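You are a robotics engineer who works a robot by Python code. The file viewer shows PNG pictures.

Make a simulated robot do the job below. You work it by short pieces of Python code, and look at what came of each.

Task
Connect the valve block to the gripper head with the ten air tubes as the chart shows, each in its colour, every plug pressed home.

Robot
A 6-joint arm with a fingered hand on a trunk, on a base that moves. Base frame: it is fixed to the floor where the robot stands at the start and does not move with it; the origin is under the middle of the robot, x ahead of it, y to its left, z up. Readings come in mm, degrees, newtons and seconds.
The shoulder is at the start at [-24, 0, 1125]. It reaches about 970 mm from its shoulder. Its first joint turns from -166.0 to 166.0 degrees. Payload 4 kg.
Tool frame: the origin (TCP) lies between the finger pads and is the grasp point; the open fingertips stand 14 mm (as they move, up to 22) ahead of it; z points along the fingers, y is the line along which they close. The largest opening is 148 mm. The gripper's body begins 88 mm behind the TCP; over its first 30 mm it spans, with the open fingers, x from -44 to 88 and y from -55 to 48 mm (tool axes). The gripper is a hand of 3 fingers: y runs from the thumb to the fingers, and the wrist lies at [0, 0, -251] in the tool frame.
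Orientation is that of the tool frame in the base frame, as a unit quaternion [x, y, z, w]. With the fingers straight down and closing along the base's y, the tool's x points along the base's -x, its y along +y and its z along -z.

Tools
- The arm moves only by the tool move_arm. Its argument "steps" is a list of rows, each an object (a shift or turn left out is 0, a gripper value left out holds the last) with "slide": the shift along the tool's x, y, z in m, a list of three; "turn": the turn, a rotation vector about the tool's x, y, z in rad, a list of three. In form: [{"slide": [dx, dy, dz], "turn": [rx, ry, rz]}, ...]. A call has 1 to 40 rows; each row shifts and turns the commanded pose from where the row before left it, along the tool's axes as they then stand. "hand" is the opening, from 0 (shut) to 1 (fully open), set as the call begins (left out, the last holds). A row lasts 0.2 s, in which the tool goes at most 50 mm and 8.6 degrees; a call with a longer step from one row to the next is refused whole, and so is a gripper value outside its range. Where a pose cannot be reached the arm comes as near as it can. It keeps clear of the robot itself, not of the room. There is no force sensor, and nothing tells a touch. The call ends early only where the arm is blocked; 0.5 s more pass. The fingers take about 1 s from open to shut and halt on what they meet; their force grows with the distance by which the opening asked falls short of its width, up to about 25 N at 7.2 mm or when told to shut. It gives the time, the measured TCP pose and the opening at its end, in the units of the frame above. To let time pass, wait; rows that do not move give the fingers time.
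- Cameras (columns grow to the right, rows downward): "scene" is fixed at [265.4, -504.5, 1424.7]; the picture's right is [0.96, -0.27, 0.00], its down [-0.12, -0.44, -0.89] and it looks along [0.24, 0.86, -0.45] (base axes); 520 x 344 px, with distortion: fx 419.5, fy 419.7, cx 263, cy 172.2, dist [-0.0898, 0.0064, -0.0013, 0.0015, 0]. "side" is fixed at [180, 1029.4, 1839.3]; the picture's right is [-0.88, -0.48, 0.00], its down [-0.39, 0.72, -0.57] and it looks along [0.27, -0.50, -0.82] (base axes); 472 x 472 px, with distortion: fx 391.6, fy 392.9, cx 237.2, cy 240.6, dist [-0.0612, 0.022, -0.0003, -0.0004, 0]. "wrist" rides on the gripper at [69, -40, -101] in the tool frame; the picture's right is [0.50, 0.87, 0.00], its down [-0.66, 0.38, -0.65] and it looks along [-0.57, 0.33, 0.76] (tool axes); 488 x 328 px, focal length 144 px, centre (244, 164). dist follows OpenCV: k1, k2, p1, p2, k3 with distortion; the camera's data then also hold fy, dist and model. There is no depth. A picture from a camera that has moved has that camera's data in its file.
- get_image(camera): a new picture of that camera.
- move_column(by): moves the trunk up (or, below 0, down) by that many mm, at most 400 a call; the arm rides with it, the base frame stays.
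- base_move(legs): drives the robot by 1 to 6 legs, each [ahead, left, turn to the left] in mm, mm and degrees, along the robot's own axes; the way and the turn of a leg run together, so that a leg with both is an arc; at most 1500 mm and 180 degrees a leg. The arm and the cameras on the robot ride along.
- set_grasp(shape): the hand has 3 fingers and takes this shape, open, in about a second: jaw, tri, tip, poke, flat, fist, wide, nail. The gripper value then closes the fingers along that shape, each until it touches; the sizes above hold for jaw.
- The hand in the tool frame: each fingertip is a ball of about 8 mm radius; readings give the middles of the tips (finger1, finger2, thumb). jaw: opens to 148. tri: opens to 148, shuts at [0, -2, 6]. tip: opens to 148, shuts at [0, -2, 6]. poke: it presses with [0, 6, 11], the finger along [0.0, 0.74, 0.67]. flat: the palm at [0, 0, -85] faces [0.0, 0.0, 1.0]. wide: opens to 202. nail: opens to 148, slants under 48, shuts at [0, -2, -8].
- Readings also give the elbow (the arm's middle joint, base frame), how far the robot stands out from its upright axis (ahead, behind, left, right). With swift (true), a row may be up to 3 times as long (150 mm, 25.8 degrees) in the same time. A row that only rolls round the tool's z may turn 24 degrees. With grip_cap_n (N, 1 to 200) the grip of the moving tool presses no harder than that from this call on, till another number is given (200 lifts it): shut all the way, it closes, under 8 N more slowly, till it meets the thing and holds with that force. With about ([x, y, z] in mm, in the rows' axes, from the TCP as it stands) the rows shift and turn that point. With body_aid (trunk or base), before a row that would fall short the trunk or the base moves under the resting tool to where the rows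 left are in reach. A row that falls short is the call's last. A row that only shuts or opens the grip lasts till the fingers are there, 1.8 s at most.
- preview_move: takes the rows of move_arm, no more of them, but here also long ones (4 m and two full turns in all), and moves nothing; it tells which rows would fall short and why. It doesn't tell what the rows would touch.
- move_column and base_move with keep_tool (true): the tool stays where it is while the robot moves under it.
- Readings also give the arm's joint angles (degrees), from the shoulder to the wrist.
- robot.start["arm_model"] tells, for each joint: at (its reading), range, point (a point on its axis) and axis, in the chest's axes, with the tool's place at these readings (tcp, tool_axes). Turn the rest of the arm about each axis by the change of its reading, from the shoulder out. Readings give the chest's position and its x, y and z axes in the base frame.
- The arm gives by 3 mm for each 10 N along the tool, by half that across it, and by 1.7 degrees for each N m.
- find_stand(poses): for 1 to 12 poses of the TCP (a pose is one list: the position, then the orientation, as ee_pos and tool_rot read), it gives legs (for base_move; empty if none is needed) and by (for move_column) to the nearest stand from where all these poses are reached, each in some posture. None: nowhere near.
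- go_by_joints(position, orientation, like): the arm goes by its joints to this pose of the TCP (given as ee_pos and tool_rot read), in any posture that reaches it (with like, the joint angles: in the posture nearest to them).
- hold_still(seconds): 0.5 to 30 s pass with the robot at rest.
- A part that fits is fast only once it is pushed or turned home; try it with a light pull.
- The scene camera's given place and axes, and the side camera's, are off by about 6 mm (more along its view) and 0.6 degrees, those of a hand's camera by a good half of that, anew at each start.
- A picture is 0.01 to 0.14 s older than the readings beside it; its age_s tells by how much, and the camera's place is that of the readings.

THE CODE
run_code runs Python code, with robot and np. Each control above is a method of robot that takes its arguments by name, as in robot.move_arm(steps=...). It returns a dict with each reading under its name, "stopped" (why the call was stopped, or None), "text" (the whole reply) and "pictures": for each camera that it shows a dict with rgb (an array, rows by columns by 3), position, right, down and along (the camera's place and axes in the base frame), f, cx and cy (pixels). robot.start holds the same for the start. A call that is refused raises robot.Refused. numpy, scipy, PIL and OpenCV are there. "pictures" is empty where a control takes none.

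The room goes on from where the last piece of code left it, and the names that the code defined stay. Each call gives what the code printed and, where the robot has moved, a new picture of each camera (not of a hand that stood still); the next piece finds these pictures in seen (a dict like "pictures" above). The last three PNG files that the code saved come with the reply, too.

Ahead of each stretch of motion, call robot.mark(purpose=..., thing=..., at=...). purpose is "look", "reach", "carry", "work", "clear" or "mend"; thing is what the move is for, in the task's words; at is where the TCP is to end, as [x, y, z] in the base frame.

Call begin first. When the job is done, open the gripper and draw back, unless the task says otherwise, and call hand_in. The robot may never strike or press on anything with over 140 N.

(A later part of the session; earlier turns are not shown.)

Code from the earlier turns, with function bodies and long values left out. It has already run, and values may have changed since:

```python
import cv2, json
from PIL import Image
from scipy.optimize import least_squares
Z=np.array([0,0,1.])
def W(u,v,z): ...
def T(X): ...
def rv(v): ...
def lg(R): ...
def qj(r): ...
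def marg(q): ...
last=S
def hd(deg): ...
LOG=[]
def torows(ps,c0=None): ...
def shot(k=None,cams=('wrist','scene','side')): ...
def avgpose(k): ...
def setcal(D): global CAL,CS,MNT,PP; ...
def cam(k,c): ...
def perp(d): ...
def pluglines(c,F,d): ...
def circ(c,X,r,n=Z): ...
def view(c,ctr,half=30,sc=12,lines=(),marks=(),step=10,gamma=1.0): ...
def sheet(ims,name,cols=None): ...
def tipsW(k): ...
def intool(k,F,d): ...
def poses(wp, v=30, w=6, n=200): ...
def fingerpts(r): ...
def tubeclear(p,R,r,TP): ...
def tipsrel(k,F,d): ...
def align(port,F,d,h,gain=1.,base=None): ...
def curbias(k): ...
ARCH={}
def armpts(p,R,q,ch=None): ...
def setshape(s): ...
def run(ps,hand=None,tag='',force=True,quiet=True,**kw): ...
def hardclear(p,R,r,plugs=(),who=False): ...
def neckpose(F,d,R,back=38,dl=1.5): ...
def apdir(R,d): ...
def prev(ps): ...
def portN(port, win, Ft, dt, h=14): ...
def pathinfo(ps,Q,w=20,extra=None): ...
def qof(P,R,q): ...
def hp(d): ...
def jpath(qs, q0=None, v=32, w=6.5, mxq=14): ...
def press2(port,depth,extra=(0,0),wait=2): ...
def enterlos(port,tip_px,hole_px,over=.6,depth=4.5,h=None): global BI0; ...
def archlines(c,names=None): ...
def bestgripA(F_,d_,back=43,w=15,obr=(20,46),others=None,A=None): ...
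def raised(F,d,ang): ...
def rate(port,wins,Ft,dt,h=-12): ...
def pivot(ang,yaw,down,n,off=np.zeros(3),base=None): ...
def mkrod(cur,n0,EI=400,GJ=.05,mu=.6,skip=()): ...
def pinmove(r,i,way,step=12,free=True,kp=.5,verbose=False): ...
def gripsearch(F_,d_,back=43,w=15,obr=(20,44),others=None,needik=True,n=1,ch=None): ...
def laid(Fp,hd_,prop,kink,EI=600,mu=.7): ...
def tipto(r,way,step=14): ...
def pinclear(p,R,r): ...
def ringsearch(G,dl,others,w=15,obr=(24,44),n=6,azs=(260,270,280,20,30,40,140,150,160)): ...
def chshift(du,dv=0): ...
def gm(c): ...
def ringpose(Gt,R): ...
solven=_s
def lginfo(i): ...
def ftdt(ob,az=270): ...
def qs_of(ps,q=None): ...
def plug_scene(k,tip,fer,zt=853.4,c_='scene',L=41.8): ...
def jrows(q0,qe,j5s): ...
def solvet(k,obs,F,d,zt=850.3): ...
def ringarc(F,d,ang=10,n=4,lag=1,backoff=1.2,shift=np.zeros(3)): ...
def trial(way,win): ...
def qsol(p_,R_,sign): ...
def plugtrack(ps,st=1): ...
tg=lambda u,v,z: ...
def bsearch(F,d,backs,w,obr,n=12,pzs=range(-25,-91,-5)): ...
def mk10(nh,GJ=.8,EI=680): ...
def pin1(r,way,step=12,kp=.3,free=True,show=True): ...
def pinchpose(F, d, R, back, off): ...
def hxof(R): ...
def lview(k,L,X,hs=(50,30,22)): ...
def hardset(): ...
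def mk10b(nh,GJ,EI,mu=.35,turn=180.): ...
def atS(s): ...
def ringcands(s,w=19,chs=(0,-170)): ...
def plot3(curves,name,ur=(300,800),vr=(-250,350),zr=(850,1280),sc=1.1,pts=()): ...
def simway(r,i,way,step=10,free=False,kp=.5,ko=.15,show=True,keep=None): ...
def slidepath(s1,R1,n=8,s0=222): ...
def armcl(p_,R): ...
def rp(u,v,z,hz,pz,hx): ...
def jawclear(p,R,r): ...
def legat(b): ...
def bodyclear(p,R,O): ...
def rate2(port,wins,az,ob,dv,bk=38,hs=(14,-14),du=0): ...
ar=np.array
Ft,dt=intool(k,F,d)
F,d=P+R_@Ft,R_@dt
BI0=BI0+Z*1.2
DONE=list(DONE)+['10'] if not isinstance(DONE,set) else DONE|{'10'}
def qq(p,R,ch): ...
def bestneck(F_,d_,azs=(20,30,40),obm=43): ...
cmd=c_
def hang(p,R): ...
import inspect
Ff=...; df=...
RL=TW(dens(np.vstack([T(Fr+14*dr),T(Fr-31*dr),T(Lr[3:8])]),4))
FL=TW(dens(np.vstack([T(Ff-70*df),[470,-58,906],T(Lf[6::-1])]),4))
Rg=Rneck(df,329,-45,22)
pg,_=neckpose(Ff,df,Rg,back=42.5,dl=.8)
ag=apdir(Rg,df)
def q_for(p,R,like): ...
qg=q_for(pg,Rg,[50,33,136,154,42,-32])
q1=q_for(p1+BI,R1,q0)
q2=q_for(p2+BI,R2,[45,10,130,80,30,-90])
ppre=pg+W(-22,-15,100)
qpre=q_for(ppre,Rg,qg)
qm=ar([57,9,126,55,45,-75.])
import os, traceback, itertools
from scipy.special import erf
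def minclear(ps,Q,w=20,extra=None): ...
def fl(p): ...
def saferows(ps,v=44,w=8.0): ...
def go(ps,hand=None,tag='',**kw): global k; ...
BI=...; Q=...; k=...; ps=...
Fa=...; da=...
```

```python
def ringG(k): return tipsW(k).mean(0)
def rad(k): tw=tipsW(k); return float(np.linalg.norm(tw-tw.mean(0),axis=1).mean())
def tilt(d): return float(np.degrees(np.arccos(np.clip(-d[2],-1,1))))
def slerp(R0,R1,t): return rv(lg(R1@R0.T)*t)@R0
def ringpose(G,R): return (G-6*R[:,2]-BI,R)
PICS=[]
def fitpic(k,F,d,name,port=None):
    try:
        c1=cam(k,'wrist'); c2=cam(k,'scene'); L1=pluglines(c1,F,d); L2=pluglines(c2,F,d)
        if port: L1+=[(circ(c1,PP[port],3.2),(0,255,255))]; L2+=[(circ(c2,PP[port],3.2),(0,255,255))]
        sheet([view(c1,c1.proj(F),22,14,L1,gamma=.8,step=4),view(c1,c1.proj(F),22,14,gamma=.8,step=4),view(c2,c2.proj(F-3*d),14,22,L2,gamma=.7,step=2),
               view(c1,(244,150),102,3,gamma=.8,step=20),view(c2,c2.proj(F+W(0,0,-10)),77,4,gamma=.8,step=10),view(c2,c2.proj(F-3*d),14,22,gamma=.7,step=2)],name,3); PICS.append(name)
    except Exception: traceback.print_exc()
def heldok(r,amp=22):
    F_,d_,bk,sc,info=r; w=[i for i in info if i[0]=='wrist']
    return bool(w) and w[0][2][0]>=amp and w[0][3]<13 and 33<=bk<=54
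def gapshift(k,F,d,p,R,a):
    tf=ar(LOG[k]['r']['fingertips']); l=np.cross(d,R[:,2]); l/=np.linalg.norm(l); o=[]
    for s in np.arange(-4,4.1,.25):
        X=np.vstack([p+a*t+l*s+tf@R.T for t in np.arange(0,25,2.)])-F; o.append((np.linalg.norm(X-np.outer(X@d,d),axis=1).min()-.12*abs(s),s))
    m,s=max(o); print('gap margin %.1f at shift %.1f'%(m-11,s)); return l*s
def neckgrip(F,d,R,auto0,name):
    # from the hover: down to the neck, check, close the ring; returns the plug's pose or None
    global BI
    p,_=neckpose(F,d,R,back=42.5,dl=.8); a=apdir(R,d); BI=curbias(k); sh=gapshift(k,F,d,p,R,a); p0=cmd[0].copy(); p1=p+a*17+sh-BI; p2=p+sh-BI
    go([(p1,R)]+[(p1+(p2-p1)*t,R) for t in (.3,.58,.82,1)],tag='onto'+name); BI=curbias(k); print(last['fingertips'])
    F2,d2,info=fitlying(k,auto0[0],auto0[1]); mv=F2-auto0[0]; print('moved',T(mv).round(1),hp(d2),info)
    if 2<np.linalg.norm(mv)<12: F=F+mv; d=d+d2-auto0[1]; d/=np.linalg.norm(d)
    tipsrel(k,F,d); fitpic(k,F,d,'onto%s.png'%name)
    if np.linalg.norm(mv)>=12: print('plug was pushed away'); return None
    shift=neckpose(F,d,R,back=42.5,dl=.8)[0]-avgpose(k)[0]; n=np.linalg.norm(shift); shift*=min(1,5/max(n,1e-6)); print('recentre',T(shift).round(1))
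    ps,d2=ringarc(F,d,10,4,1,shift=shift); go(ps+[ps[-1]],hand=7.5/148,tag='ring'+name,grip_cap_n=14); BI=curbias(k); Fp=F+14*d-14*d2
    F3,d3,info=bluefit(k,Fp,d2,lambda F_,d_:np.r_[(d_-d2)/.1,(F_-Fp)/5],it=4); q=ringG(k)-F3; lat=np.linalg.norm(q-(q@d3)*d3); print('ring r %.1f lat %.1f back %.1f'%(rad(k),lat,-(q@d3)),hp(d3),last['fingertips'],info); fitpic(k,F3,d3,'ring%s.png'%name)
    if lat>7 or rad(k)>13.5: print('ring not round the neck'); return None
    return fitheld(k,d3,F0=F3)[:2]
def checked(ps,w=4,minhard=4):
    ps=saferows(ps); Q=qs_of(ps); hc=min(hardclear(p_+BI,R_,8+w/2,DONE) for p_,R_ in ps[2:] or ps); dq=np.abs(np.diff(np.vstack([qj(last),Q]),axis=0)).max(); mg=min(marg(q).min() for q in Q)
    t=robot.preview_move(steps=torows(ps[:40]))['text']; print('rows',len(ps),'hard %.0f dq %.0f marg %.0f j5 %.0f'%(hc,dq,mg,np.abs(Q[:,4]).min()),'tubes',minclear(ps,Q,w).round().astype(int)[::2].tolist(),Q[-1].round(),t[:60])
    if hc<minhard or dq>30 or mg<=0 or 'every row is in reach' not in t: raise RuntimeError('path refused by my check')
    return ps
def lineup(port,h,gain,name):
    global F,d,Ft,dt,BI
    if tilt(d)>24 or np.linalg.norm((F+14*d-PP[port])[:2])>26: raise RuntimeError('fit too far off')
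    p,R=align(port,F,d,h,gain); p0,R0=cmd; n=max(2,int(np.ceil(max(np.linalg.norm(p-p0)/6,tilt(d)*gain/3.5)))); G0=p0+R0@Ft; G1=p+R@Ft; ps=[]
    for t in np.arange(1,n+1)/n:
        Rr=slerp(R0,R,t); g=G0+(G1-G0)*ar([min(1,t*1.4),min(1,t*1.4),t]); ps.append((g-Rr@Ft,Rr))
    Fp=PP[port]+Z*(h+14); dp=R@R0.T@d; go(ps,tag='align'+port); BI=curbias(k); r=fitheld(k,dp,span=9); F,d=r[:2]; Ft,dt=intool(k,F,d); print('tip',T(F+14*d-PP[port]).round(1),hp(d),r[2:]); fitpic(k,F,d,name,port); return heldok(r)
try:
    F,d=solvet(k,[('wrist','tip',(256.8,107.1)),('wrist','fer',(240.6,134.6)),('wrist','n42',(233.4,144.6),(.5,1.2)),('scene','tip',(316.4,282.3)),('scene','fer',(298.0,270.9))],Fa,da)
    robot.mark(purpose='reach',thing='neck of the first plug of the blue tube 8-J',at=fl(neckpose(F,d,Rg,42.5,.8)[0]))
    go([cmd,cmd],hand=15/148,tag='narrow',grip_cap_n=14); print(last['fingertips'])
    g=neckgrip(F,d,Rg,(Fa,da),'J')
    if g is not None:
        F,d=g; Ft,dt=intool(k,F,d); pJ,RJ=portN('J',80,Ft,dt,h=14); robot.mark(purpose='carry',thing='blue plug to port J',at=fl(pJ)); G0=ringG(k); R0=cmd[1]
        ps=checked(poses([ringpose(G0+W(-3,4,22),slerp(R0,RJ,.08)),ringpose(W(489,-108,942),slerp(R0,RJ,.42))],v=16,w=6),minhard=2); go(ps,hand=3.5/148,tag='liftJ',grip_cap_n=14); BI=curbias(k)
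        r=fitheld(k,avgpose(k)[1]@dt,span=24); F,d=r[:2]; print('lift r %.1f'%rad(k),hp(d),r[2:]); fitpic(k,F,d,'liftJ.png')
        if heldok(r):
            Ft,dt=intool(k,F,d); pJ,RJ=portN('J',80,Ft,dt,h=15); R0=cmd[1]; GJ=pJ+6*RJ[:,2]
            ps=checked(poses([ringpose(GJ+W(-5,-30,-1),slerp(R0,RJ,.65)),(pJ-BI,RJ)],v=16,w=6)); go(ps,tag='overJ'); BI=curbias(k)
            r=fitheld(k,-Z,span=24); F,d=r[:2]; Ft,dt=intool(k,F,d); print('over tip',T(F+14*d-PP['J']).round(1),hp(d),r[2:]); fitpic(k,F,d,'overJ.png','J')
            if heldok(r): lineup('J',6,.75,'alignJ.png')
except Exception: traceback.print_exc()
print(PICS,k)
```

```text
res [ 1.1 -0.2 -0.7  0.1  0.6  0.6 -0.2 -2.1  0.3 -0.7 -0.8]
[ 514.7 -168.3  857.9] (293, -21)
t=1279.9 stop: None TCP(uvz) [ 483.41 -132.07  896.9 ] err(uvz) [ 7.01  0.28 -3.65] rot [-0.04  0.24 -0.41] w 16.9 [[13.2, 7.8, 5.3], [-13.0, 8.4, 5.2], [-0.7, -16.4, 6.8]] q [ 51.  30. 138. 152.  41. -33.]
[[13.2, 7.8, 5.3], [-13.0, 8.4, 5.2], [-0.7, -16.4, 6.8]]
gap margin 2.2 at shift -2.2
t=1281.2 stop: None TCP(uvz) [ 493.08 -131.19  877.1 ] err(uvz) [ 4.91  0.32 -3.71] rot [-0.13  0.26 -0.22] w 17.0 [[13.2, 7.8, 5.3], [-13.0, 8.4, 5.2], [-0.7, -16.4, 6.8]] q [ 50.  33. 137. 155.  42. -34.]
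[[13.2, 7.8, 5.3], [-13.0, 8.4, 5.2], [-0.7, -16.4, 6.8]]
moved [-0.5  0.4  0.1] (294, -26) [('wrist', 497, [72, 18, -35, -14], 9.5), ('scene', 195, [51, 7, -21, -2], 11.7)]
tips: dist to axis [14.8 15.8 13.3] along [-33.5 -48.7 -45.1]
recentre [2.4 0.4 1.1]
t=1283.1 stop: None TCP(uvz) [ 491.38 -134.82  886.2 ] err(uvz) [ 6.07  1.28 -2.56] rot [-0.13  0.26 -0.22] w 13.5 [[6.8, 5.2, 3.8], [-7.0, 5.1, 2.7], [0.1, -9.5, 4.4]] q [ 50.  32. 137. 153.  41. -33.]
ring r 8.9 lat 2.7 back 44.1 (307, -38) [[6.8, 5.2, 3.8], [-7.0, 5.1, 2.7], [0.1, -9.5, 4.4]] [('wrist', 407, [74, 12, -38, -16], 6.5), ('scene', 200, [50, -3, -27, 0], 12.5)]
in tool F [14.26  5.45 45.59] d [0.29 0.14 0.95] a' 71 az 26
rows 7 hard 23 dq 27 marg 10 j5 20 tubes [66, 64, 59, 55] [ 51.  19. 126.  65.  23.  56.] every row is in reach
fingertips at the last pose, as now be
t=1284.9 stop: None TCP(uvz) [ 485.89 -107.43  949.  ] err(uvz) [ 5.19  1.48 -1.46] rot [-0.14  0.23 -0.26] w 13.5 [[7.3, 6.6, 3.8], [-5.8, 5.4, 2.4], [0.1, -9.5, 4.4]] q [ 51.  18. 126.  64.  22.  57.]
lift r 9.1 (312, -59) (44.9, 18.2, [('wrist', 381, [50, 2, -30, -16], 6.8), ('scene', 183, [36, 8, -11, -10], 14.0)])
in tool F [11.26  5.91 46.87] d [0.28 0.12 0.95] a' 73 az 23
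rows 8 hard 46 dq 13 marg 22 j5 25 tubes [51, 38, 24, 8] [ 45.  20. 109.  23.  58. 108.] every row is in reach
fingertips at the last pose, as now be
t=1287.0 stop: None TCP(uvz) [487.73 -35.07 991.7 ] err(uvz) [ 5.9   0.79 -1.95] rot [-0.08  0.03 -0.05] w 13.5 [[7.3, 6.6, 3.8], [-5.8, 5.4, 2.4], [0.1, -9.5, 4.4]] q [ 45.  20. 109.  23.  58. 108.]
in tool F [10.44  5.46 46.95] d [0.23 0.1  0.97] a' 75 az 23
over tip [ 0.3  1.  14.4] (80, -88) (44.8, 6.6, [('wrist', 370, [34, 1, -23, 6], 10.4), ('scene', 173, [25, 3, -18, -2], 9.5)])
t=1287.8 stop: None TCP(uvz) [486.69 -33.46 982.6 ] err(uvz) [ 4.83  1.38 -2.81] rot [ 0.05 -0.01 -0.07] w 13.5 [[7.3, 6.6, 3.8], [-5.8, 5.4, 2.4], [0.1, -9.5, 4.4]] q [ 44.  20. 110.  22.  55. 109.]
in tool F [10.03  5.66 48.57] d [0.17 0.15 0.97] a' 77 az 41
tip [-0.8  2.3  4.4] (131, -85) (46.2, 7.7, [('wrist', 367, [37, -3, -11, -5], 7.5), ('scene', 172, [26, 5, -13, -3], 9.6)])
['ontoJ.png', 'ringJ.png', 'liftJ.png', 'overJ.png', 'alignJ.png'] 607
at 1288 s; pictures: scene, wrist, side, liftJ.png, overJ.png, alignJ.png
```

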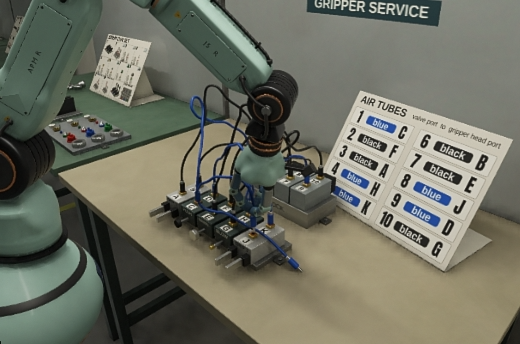

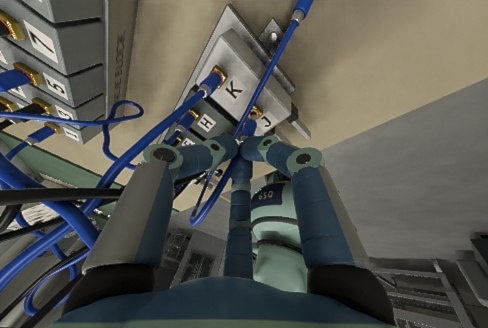

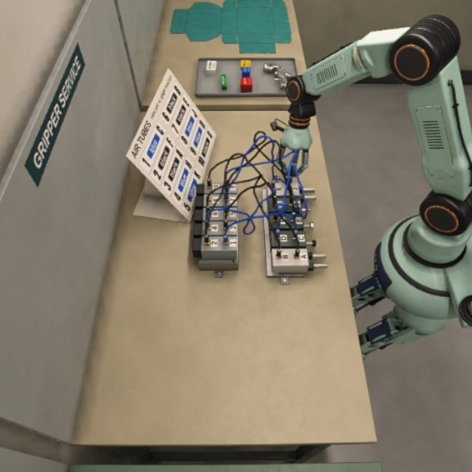

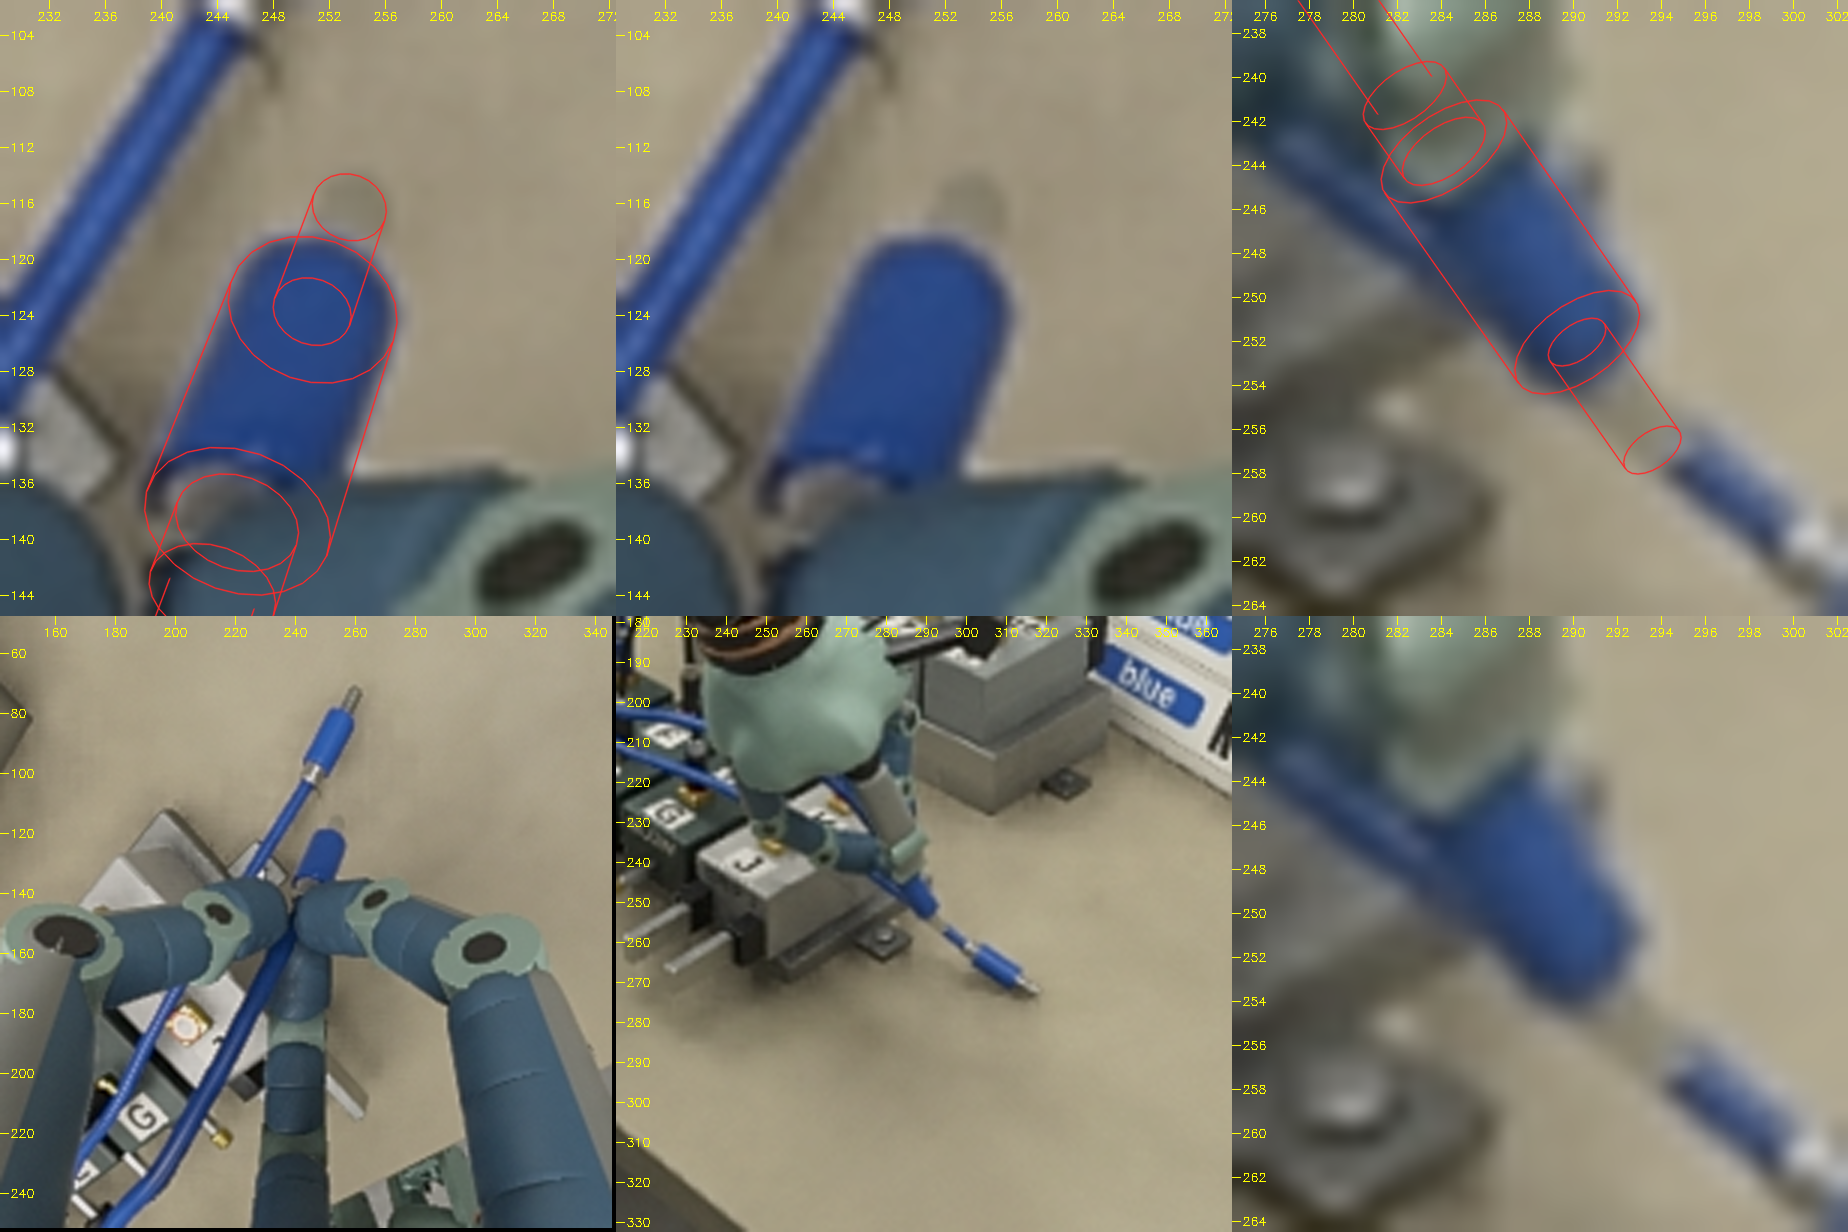

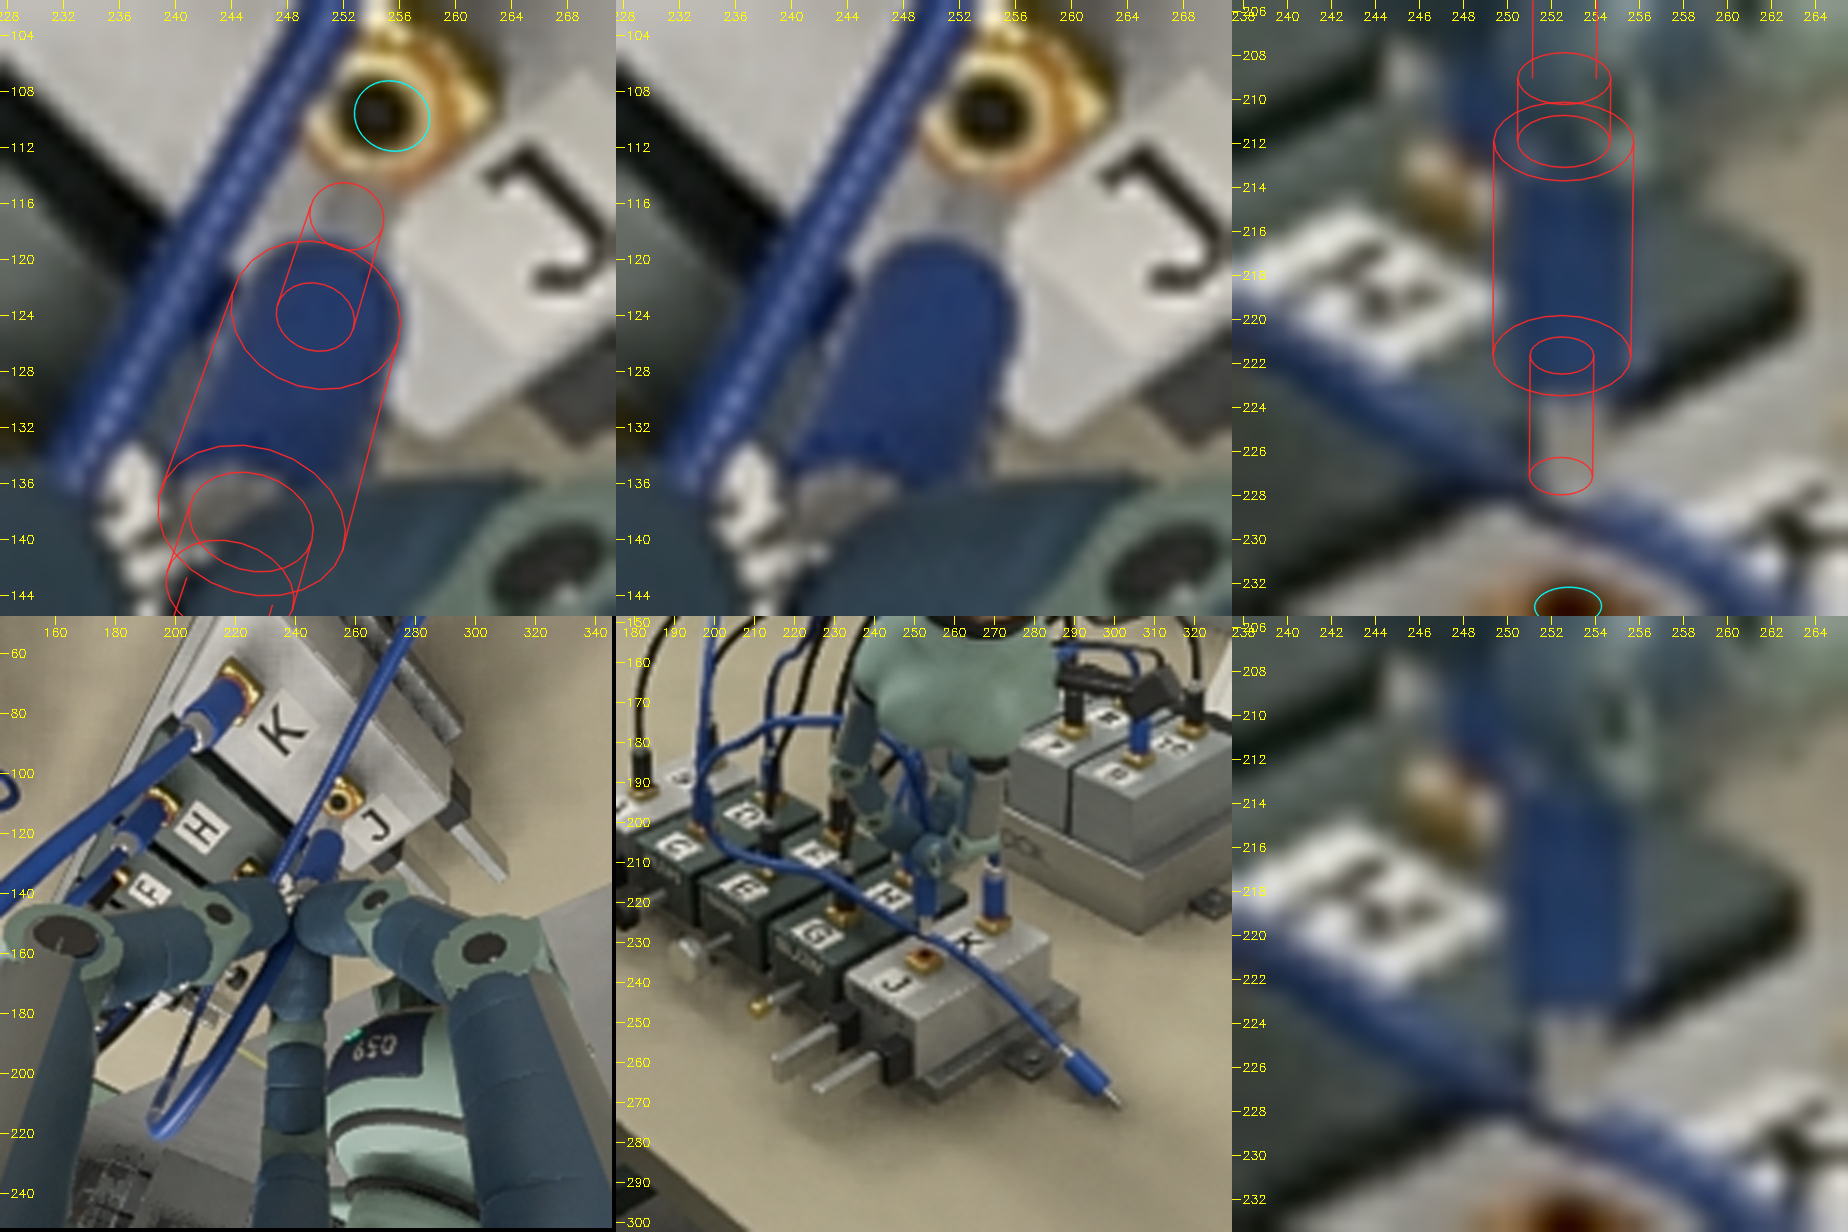

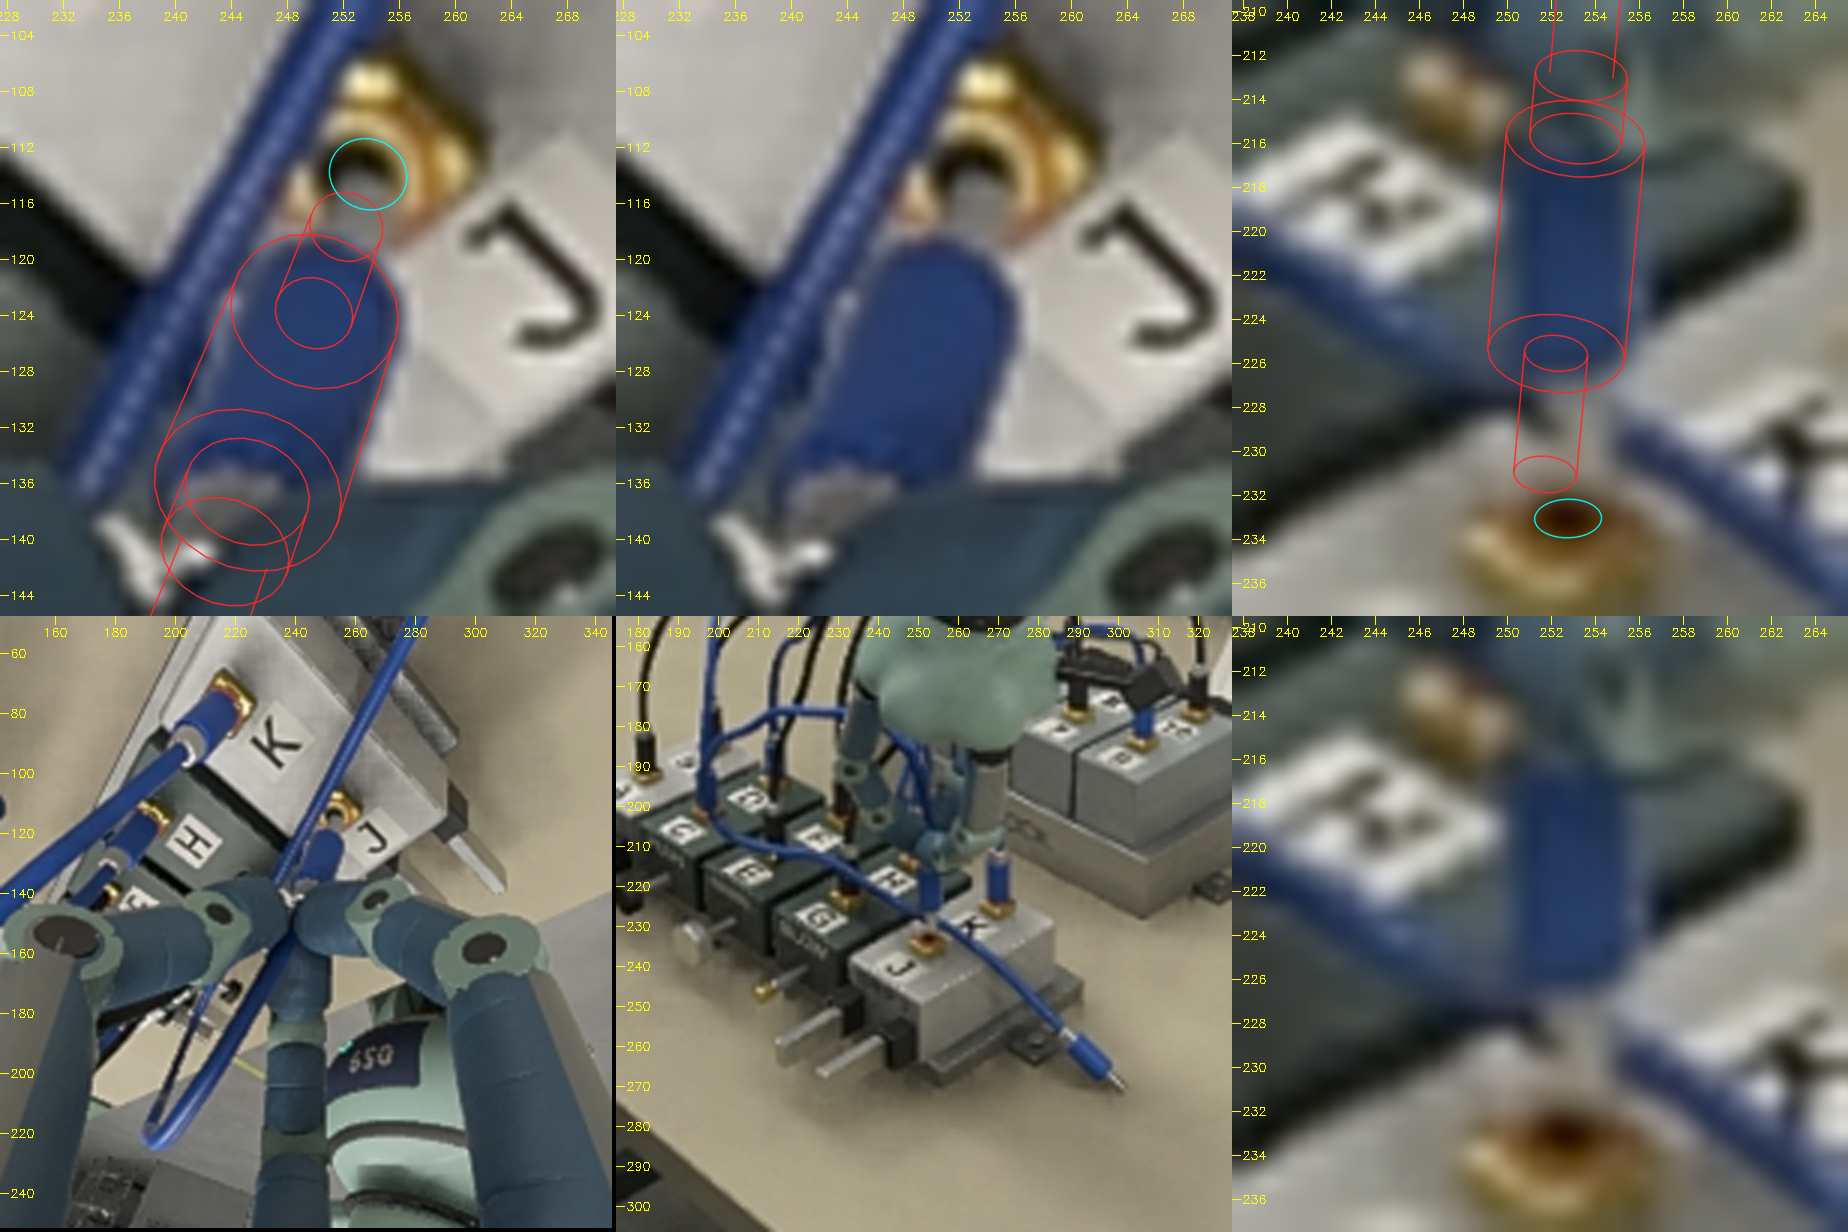

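```python
def fitfix(k,F0,d0,sl=1.5,sa=6,sd=.03):
    def prior(F_,d_): q=F_-F0; return np.r_[(d_-d0)/sd,(q-(q@d0)*d0)/sl,(q@d0)/sa]
    return bluefit(k,F0,d0,prior,it=3)
def held(k): p,R=avgpose(k); return p+R@Ft,R@dt
def tipsh(port): return T(ringG(k)-PP[port])
def givez(): return float((curbias(k)-BI0)[2])
def mv(steps,tag,**kw):
    p,R=cmd; return go([(p+s,R) for s in steps],tag=tag,**kw)
def down(dist,off=np.zeros(3),step=2.5,lead=[],hold=0):
    n=max(2,int(np.ceil(abs(dist)/step))); return list(lead)+[-Z*dist*t+off*min(1,t*n/2) for t in list(np.arange(1,n+1)/n)+[1]*hold]
def autoenter(port,tgt,tries=6):
    global BI0,Ft,dt
    vw=(tgt-cam(k,'wrist').p)*[1,1,0]; vw/=np.linalg.norm(vw); lt=np.cross(Z,vw); pat=[0*vw,None,1.6*vw,-1.6*vw,1.5*lt,-1.5*lt]; corr=np.zeros(3); BI0=curbias(k)
    for n in range(tries):
        F_,d_=held(k); e=F_+14*d_; A0,_,i0=fitfix(k,F_,d_); b0=A0-F_; off=pat[n] if pat[n] is not None else 0*vw; sh=(tgt+corr+off-e)*[1,1,0]; h=e[2]-PP[port][2]; p0=cmd[0].copy()
        if np.linalg.norm(sh)>9 or not -1<h<16: print('odd start',T(sh),h); return False
        robot.mark(purpose='work' if n==0 else 'mend',thing='plug into port '+port,at=fl(p0+sh-Z*(h+6)))
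        mv([sh]+[sh+s for s in down(h+6,step=2.2)],'in'+port); F1,d1=held(k); A1,a1,i1=fitfix(k,F1,d1,2,5,.05); e1=A1-b0+14*a1; zt=e1[2]-PP[port][2]; g=givez()
        print('try',n,'shift',T(sh).round(1),'h %.1f'%h,'bias',T(b0).round(1),'-> tip',T(e1-tgt).round(1),'by hand %.1f give %.1f'%((F1+14*d1)[2]-PP[port][2],g),hp(a1)); fitpic(k,A1-b0,a1,'in%s%d.png'%(port,n),port)
        if zt<-3.2: return True
        if zt<-1.3:
            z0=ringG(k)[2]; mv(down(3.5,step=1.8),'in'+port); F2,d2=held(k); A2,a2,_=fitfix(k,F2,d2,2,5,.05); z2=(A2-b0+14*a2)[2]-PP[port][2]; print('  on: tip %.1f ring %.1f give %.1f'%(z2,ringG(k)[2]-z0,givez()))
            if z2<-3.2: return True
        if n==0:
            c=(tgt-e1)*[1,1,0]; m=np.linalg.norm(c); pat[1]=c*np.clip(m,1.2,2.5)/max(m,1e-6)
        up=(p0[2]-h+3.5)-cmd[0][2]; mv(down(-up,step=3.5),'up'+port)
        F_,d_=held(k); A2,a2,_=fitfix(k,F_,d_,3,5,.08); ch=A2-b0-F_
        if np.linalg.norm(ch)>1.8: print('  plug shifted in the hand',T(ch).round(1)); p,R=avgpose(k); Ft=R.T@(A2-b0-p); dt=R.T@a2
    return False
def seatfit(port):
    A,a,i=fitfix(k,PP[port]+Z*1.,-Z,1.2,8,.03); return float(A[2]-PP[port][2])
def autopress(port,tgt,piv=0):
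    robot.mark(purpose='work',thing='press the plug home in port '+port,at=fl(cmd[0]-Z*26))
    def off(g): o=(tgt-ringG(k))*[1,1,0]*g; m=np.linalg.norm(o); return o*min(1,3/max(m,1e-6))
    def st(t): print(t,'tips',tipsh(port).round(1),'r %.1f give %.1f'%(rad(k),givez()))
    mv(down(8,off(.6),2.7),'push'+port,grip_cap_n=18); st('push')
    if tipsh(port)[2]>53.5 and givez()>6: print('does not go in'); return False
    if piv>0: go(pivot(piv,0,6,4,off(.6)),hand=0,tag='pivot'+port,grip_cap_n=18); st('pivot'); mv(down(4,off(.5)),'press'+port)
    else: mv(down(8,off(.6),2.6,lead=[0*Z]*2),'press'+port,hand=0,grip_cap_n=18)
    st('press')
    for n in range(6):
        g=givez(); t=tipsh(port)
        if np.linalg.norm(t[:2])>7: print('ring is off the axis'); break
        if (g>=10 and t[2]<=41.2) or g>=13: break
        mv(down(float(np.clip((11 if t[2]<=41.2 else 13.5)-g+max(0,t[2]-40)*.5,2,6)),off(.4),2.6,hold=1),'press'+port); st('press')
    s=seatfit(port); t=tipsh(port); print('seat %.1f'%s); fitpic(k,PP[port],-Z,'press%s.png'%port,port)
    if not (t[2]<=41.6 and givez()>=9 and np.linalg.norm(t[:2])<=7 and s<3.2):
        mv(down(-max(2,givez()-1),step=3.5),'relax'+port); print('NOT SURE it is home'); return False
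    robot.mark(purpose='work',thing='light pull on the plug in port '+port,at=fl(cmd[0]+Z*20)); tot=givez()+5.5; mv([Z*tot*t for t in (.35,.7,.9,1)],'pull'+port); st('pull')
    for n in range(4):
        g=givez()
        if g<=-1.5 or tipsh(port)[2]>49.5: break
        s_=float(np.clip((g+2.1)*1.5,1.8,4.5)); mv([Z*s_*.6,Z*s_],'pull'+port); st('pull')
    s2=seatfit(port); print('seat after pull %.1f'%s2); fitpic(k,PP[port],-Z,'pull%s.png'%port,port)
    return s2-s<2.6 and tipsh(port)[2]<=49.5 and givez()<-.8
def legoff(k,tgt):
    cc=cam(k,'wrist'); Bm=blu(cc); s=np.arange(2,34,.5); v=np.zeros(len(s))
    for t in (0,2,4,6):
        px=cc.proj(tgt+np.outer(s,hd(20))+t*hd(290)+Z*(4.4-.2*t)); v+=np.clip(cv2.remap(Bm.astype(np.float32),px[:,:1].astype(np.float32),px[:,1:].astype(np.float32),cv2.INTER_LINEAR).ravel()-15,0,None)
    return float((s*v).sum()/v.sum()) if v.sum()>50 else 99.
try:
    F,d=solven(k,[('wrist','tip',(252.6,116.3)),('wrist','front',(250.2,123.8)),('scene','front',(252.8,225.3)),('scene','tip',(252.9,230.8),(.3,.7))],F,d); Ft,dt=intool(k,F,d); fitpic(k,F,d,'manJ.png','J')
    hs=cam(k,'wrist').onz(ar([252.9,113.6]),PP['J'][2]); tgtJ=PP['J']+.9*(hs-PP['J']); print('hole',T(tgtJ-PP['J']).round(1),'tip',T(F+14*d-tgtJ).round(1),hp(d),'leg %.1f'%legoff(k,tgtJ))
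    for far in (17,25):
        F,d=held(k); s0=tgtJ+Z*2.3-(F+14*d); L=hd(20); robot.mark(purpose='work',thing='push the loose leg away from port J',at=fl(cmd[0]+s0+L*far))
        mv([s0+L*a-Z*b for a,b in [(0,0),(4,0),(9,0),(far*.8,1.2),(far,2),(far,2),(far*.75,1),(8,-.3),(2,-1),(0,-1.2)]],'sweepJ'); lo=legoff(k,tgtJ); print('leg %.1f'%lo); fitpic(k,*held(k),'sweepJ.png','J')
        if lo>=10.3: break
    if lo>=9.3 and autoenter('J',tgtJ) and autopress('J',tgtJ):
        DONE.append('J') if isinstance(DONE,list) else DONE.add('J')
        robot.mark(purpose='clear',thing='plug in port J',at=fl(W(480,-140,985))); mv([-Z*2,-Z*3,-Z*3,-Z*3],'openJ',hand=25/148); BI=curbias(k); G0=ringG(k); R0=cmd[1]; R1=LOG[605]['cmd'][1]
        ps=checked(poses([ringpose(G0+hd(265)*22+Z*7,R0),ringpose(G0+hd(266)*55+Z*20,slerp(R0,R1,.12)),ringpose(W(478,-140,980),slerp(R0,R1,.85))],v=17,w=6),w=25,minhard=0); go(ps,tag='offJ'); BI=curbias(k); print('J done')
except Exception: traceback.print_exc()
try:
    cw=cam(k,'wrist'); cs=cam(k,'scene'); cd=cam(k,'side'); print(PICS[5:],k)
    sheet([view(cw,(244,164),160,3,gamma=.8,step=20),view(cs,(250,215),80,6,gamma=.8,step=10)],'a.png',2)
    sheet([view(cs,(290,258),30,16,gamma=.8,step=5),view(cw,cw.proj(W(515,-110,875)),48,10,gamma=.8,step=10)],'b.png',2)
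    sheet([view(cd,cd.proj(W(560,0,980)),80,6,gamma=.8,step=10),view(cs,(275,150),80,6,gamma=.8,step=10)],'c.png',2)
except Exception: traceback.print_exc()
```

```text
res [-0.   0.1  0.2 -0.4 -0.1 -0.2 -0.1 -0.   0.2 -0.1 -0. ] back 45.0
in tool F [11.09  5.45 47.02] d [0.24 0.1  0.96] a' 75 az 22
hole [0.9 0.4 0. ] tip [-0.4 -0.4  5.6] (61, -90) leg 7.2
t=1290.2 stop: None TCP(uvz) [488.42 -32.82 979.9 ] err(uvz) [ 6.16  1.64 -3.45] rot [ 0.05 -0.01 -0.07] w 13.5 [[7.3, 6.6, 3.8], [-5.8, 5.4, 2.4], [0.1, -9.5, 4.4]] q [ 44.  21. 110.  23.  55. 109.]
leg 12.8
t=1291.7 stop: None TCP(uvz) [487.13 -33.7  973.8 ] err(uvz) [ 5.47  1.   -0.06] rot [-0.06 -0.08 -0.03] w 13.6 [[7.3, 6.6, 3.8], [-5.8, 5.4, 2.4], [-0.9, -9.8, 3.3]] q [ 44.  21. 110.  23.  54. 109.]
try 0 shift [-0.6 -0.2 -0. ] h 3.5 bias [-0.9  0.3  0.6] -> tip [-2.3 -0.5 -1.1] by hand -3.2 give 2.8 (172, -85)
t=1292.7 stop: None TCP(uvz) [486.72 -32.79 980.6 ] err(uvz) [ 5.07  1.91 -2.76] rot [ 0.05 -0.01 -0.07] w 13.4 [[7.3, 6.6, 3.8], [-5.8, 5.4, 2.4], [-0.7, -10.5, 3.6]] q [ 44.  21. 110.  23.  55. 109.]
t=1294.4 stop: None TCP(uvz) [490.63 -32.57 972.6 ] err(uvz) [ 6.46  1.61 -0.31] rot [-0.06 -0.08 -0.03] w 13.5 [[6.7, 5.2, 3.0], [-5.8, 5.4, 2.4], [0.4, -9.7, 3.1]] q [ 44.  22. 110.  23.  54. 109.]
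try 1 shift [ 2.5  0.5 -0. ] h 4.4 bias [-0.9  0.8  0.2] -> tip [ 1.4  0.3 -0.4] by hand -3.4 give 3.6 (159, -85)
t=1295.2 stop: None TCP(uvz) [489.43 -33.27 981.1 ] err(uvz) [ 5.26  0.91 -1.31] rot [-0.06 -0.08 -0.03] w 13.4 [[6.5, 5.7, 3.5], [-5.8, 5.4, 2.4], [-0.2, -9.5, 4.4]] q [ 44.  21. 110.  23.  55. 110.]
  plug shifted in the hand [-0.7  1.4 -1.3]
t=1296.7 stop: None TCP(uvz) [489.82 -32.58 973.5 ] err(uvz) [6.19 2.24 0.05] rot [-0.06 -0.08 -0.03] w 13.4 [[6.5, 5.7, 3.5], [-5.8, 5.4, 2.4], [0.2, -9.6, 3.3]] q [ 44.  22. 110.  23.  54. 109.]
try 2 shift [-0.5 -0.6 -0. ] h 3.0 bias [-0.9  0.9  0.2] -> tip [-0.6  1.9 -0.4] by hand -4.0 give 3.5 (142, -80)
t=1297.5 stop: None TCP(uvz) [489.04 -33.97 980.8 ] err(uvz) [ 5.41  0.85 -2.15] rot [-0.06 -0.08 -0.03] w 13.4 [[6.5, 5.7, 3.5], [-5.8, 5.4, 2.4], [-0.3, -9.6, 3.6]] q [ 44.  21. 110.  22.  55. 110.]
t=1298.9 stop: None TCP(uvz) [490.28 -36.05 972.  ] err(uvz) [ 4.82  1.68 -1.21] rot [ 0.05 -0.01 -0.07] w 13.4 [[6.5, 5.7, 3.5], [-5.8, 5.4, 2.4], [-0.3, -9.6, 3.6]] q [ 44.  22. 109.  23.  54. 109.]
try 3 shift [ 1.8 -2.9 -0. ] h 3.7 bias [-0.8  0.4  0.7] -> tip [ 0.3 -2.4 -0.8] by hand -4.8 give 3.0 (145, -81)
t=1299.9 stop: None TCP(uvz) [490.13 -37.34 981.3 ] err(uvz) [ 4.67  0.38 -1.41] rot [-0.06 -0.08 -0.03] w 13.4 [[6.5, 5.7, 3.5], [-5.8, 5.4, 2.4], [-0.3, -9.6, 3.6]] q [ 44.  21. 109.  22.  55. 110.]
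t=1301.2 stop: None TCP(uvz) [490.31 -35.38 973.5 ] err(uvz) [6.68 1.19 0.36] rot [-0.06 -0.08 -0.03] w 13.4 [[6.5, 5.7, 3.5], [-5.8, 5.4, 2.4], [-0.3, -9.6, 3.6]] q [ 44.  22. 110.  23.  54. 109.]
try 4 shift [-1.8  1.2 -0. ] h 3.6 bias [-0.8  0.2  1.1] -> tip [-0.4 -0.2 -1.2] by hand -3.8 give 4.1 (141, -81)
t=1302.2 stop: None TCP(uvz) [488.94 -35.18 980.8 ] err(uvz) [ 5.3   1.4  -1.84] rot [-0.06 -0.08 -0.03] w 13.4 [[6.5, 5.7, 3.5], [-5.8, 5.4, 2.4], [-0.3, -9.6, 3.6]] q [ 44.  21. 109.  22.  55. 109.]
t=1303.7 stop: None TCP(uvz) [492.2  -36.09 973.9 ] err(uvz) [ 6.21 -0.19  0.87] rot [-0.06 -0.08 -0.03] w 13.4 [[6.5, 5.7, 3.5], [-5.8, 5.4, 2.4], [-0.3, -9.6, 3.6]] q [ 44.  22. 109.  23.  54. 109.]
try 5 shift [ 2.4  0.7 -0. ] h 3.6 bias [-0.7 -0.1  1.5] -> tip [-3.7  1.4 -1.3] by hand -3.9 give 4.0 (163, -62)
t=1304.3 stop: None TCP(uvz) [492.57 -36.87 972.  ] err(uvz) [ 6.57 -0.97  2.47] rot [-0.13 -0.15 -0.09] w 13.6 [[7.1, 6.3, 3.2], [-5.8, 5.4, 2.4], [-0.1, -9.9, 3.2]] q [ 44.  22. 109.  23.  54. 109.]
  on: tip -1.0 ring -0.6 give 6.8
t=1305.6 stop: None TCP(uvz) [492.09 -34.66 981.  ] err(uvz) [ 6.09  1.25 -1.53] rot [ 0.05 -0.01 -0.07] w 12.0 [[8.4, 5.3, 4.4], [-7.1, 5.1, 2.4], [-0.1, -11.4, 4.0]] q [ 44.  21. 109.  22.  55. 110.]
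  plug shifted in the hand [ 6.  -1.9 -3.1]
['manJ.png', 'sweepJ.png', 'inJ0.png', 'inJ1.png', 'inJ2.png', 'inJ3.png', 'inJ4.png', 'inJ5.png'] 621
at 1306 s; pictures: scene, wrist, side, a.png, b.png, c.png
```

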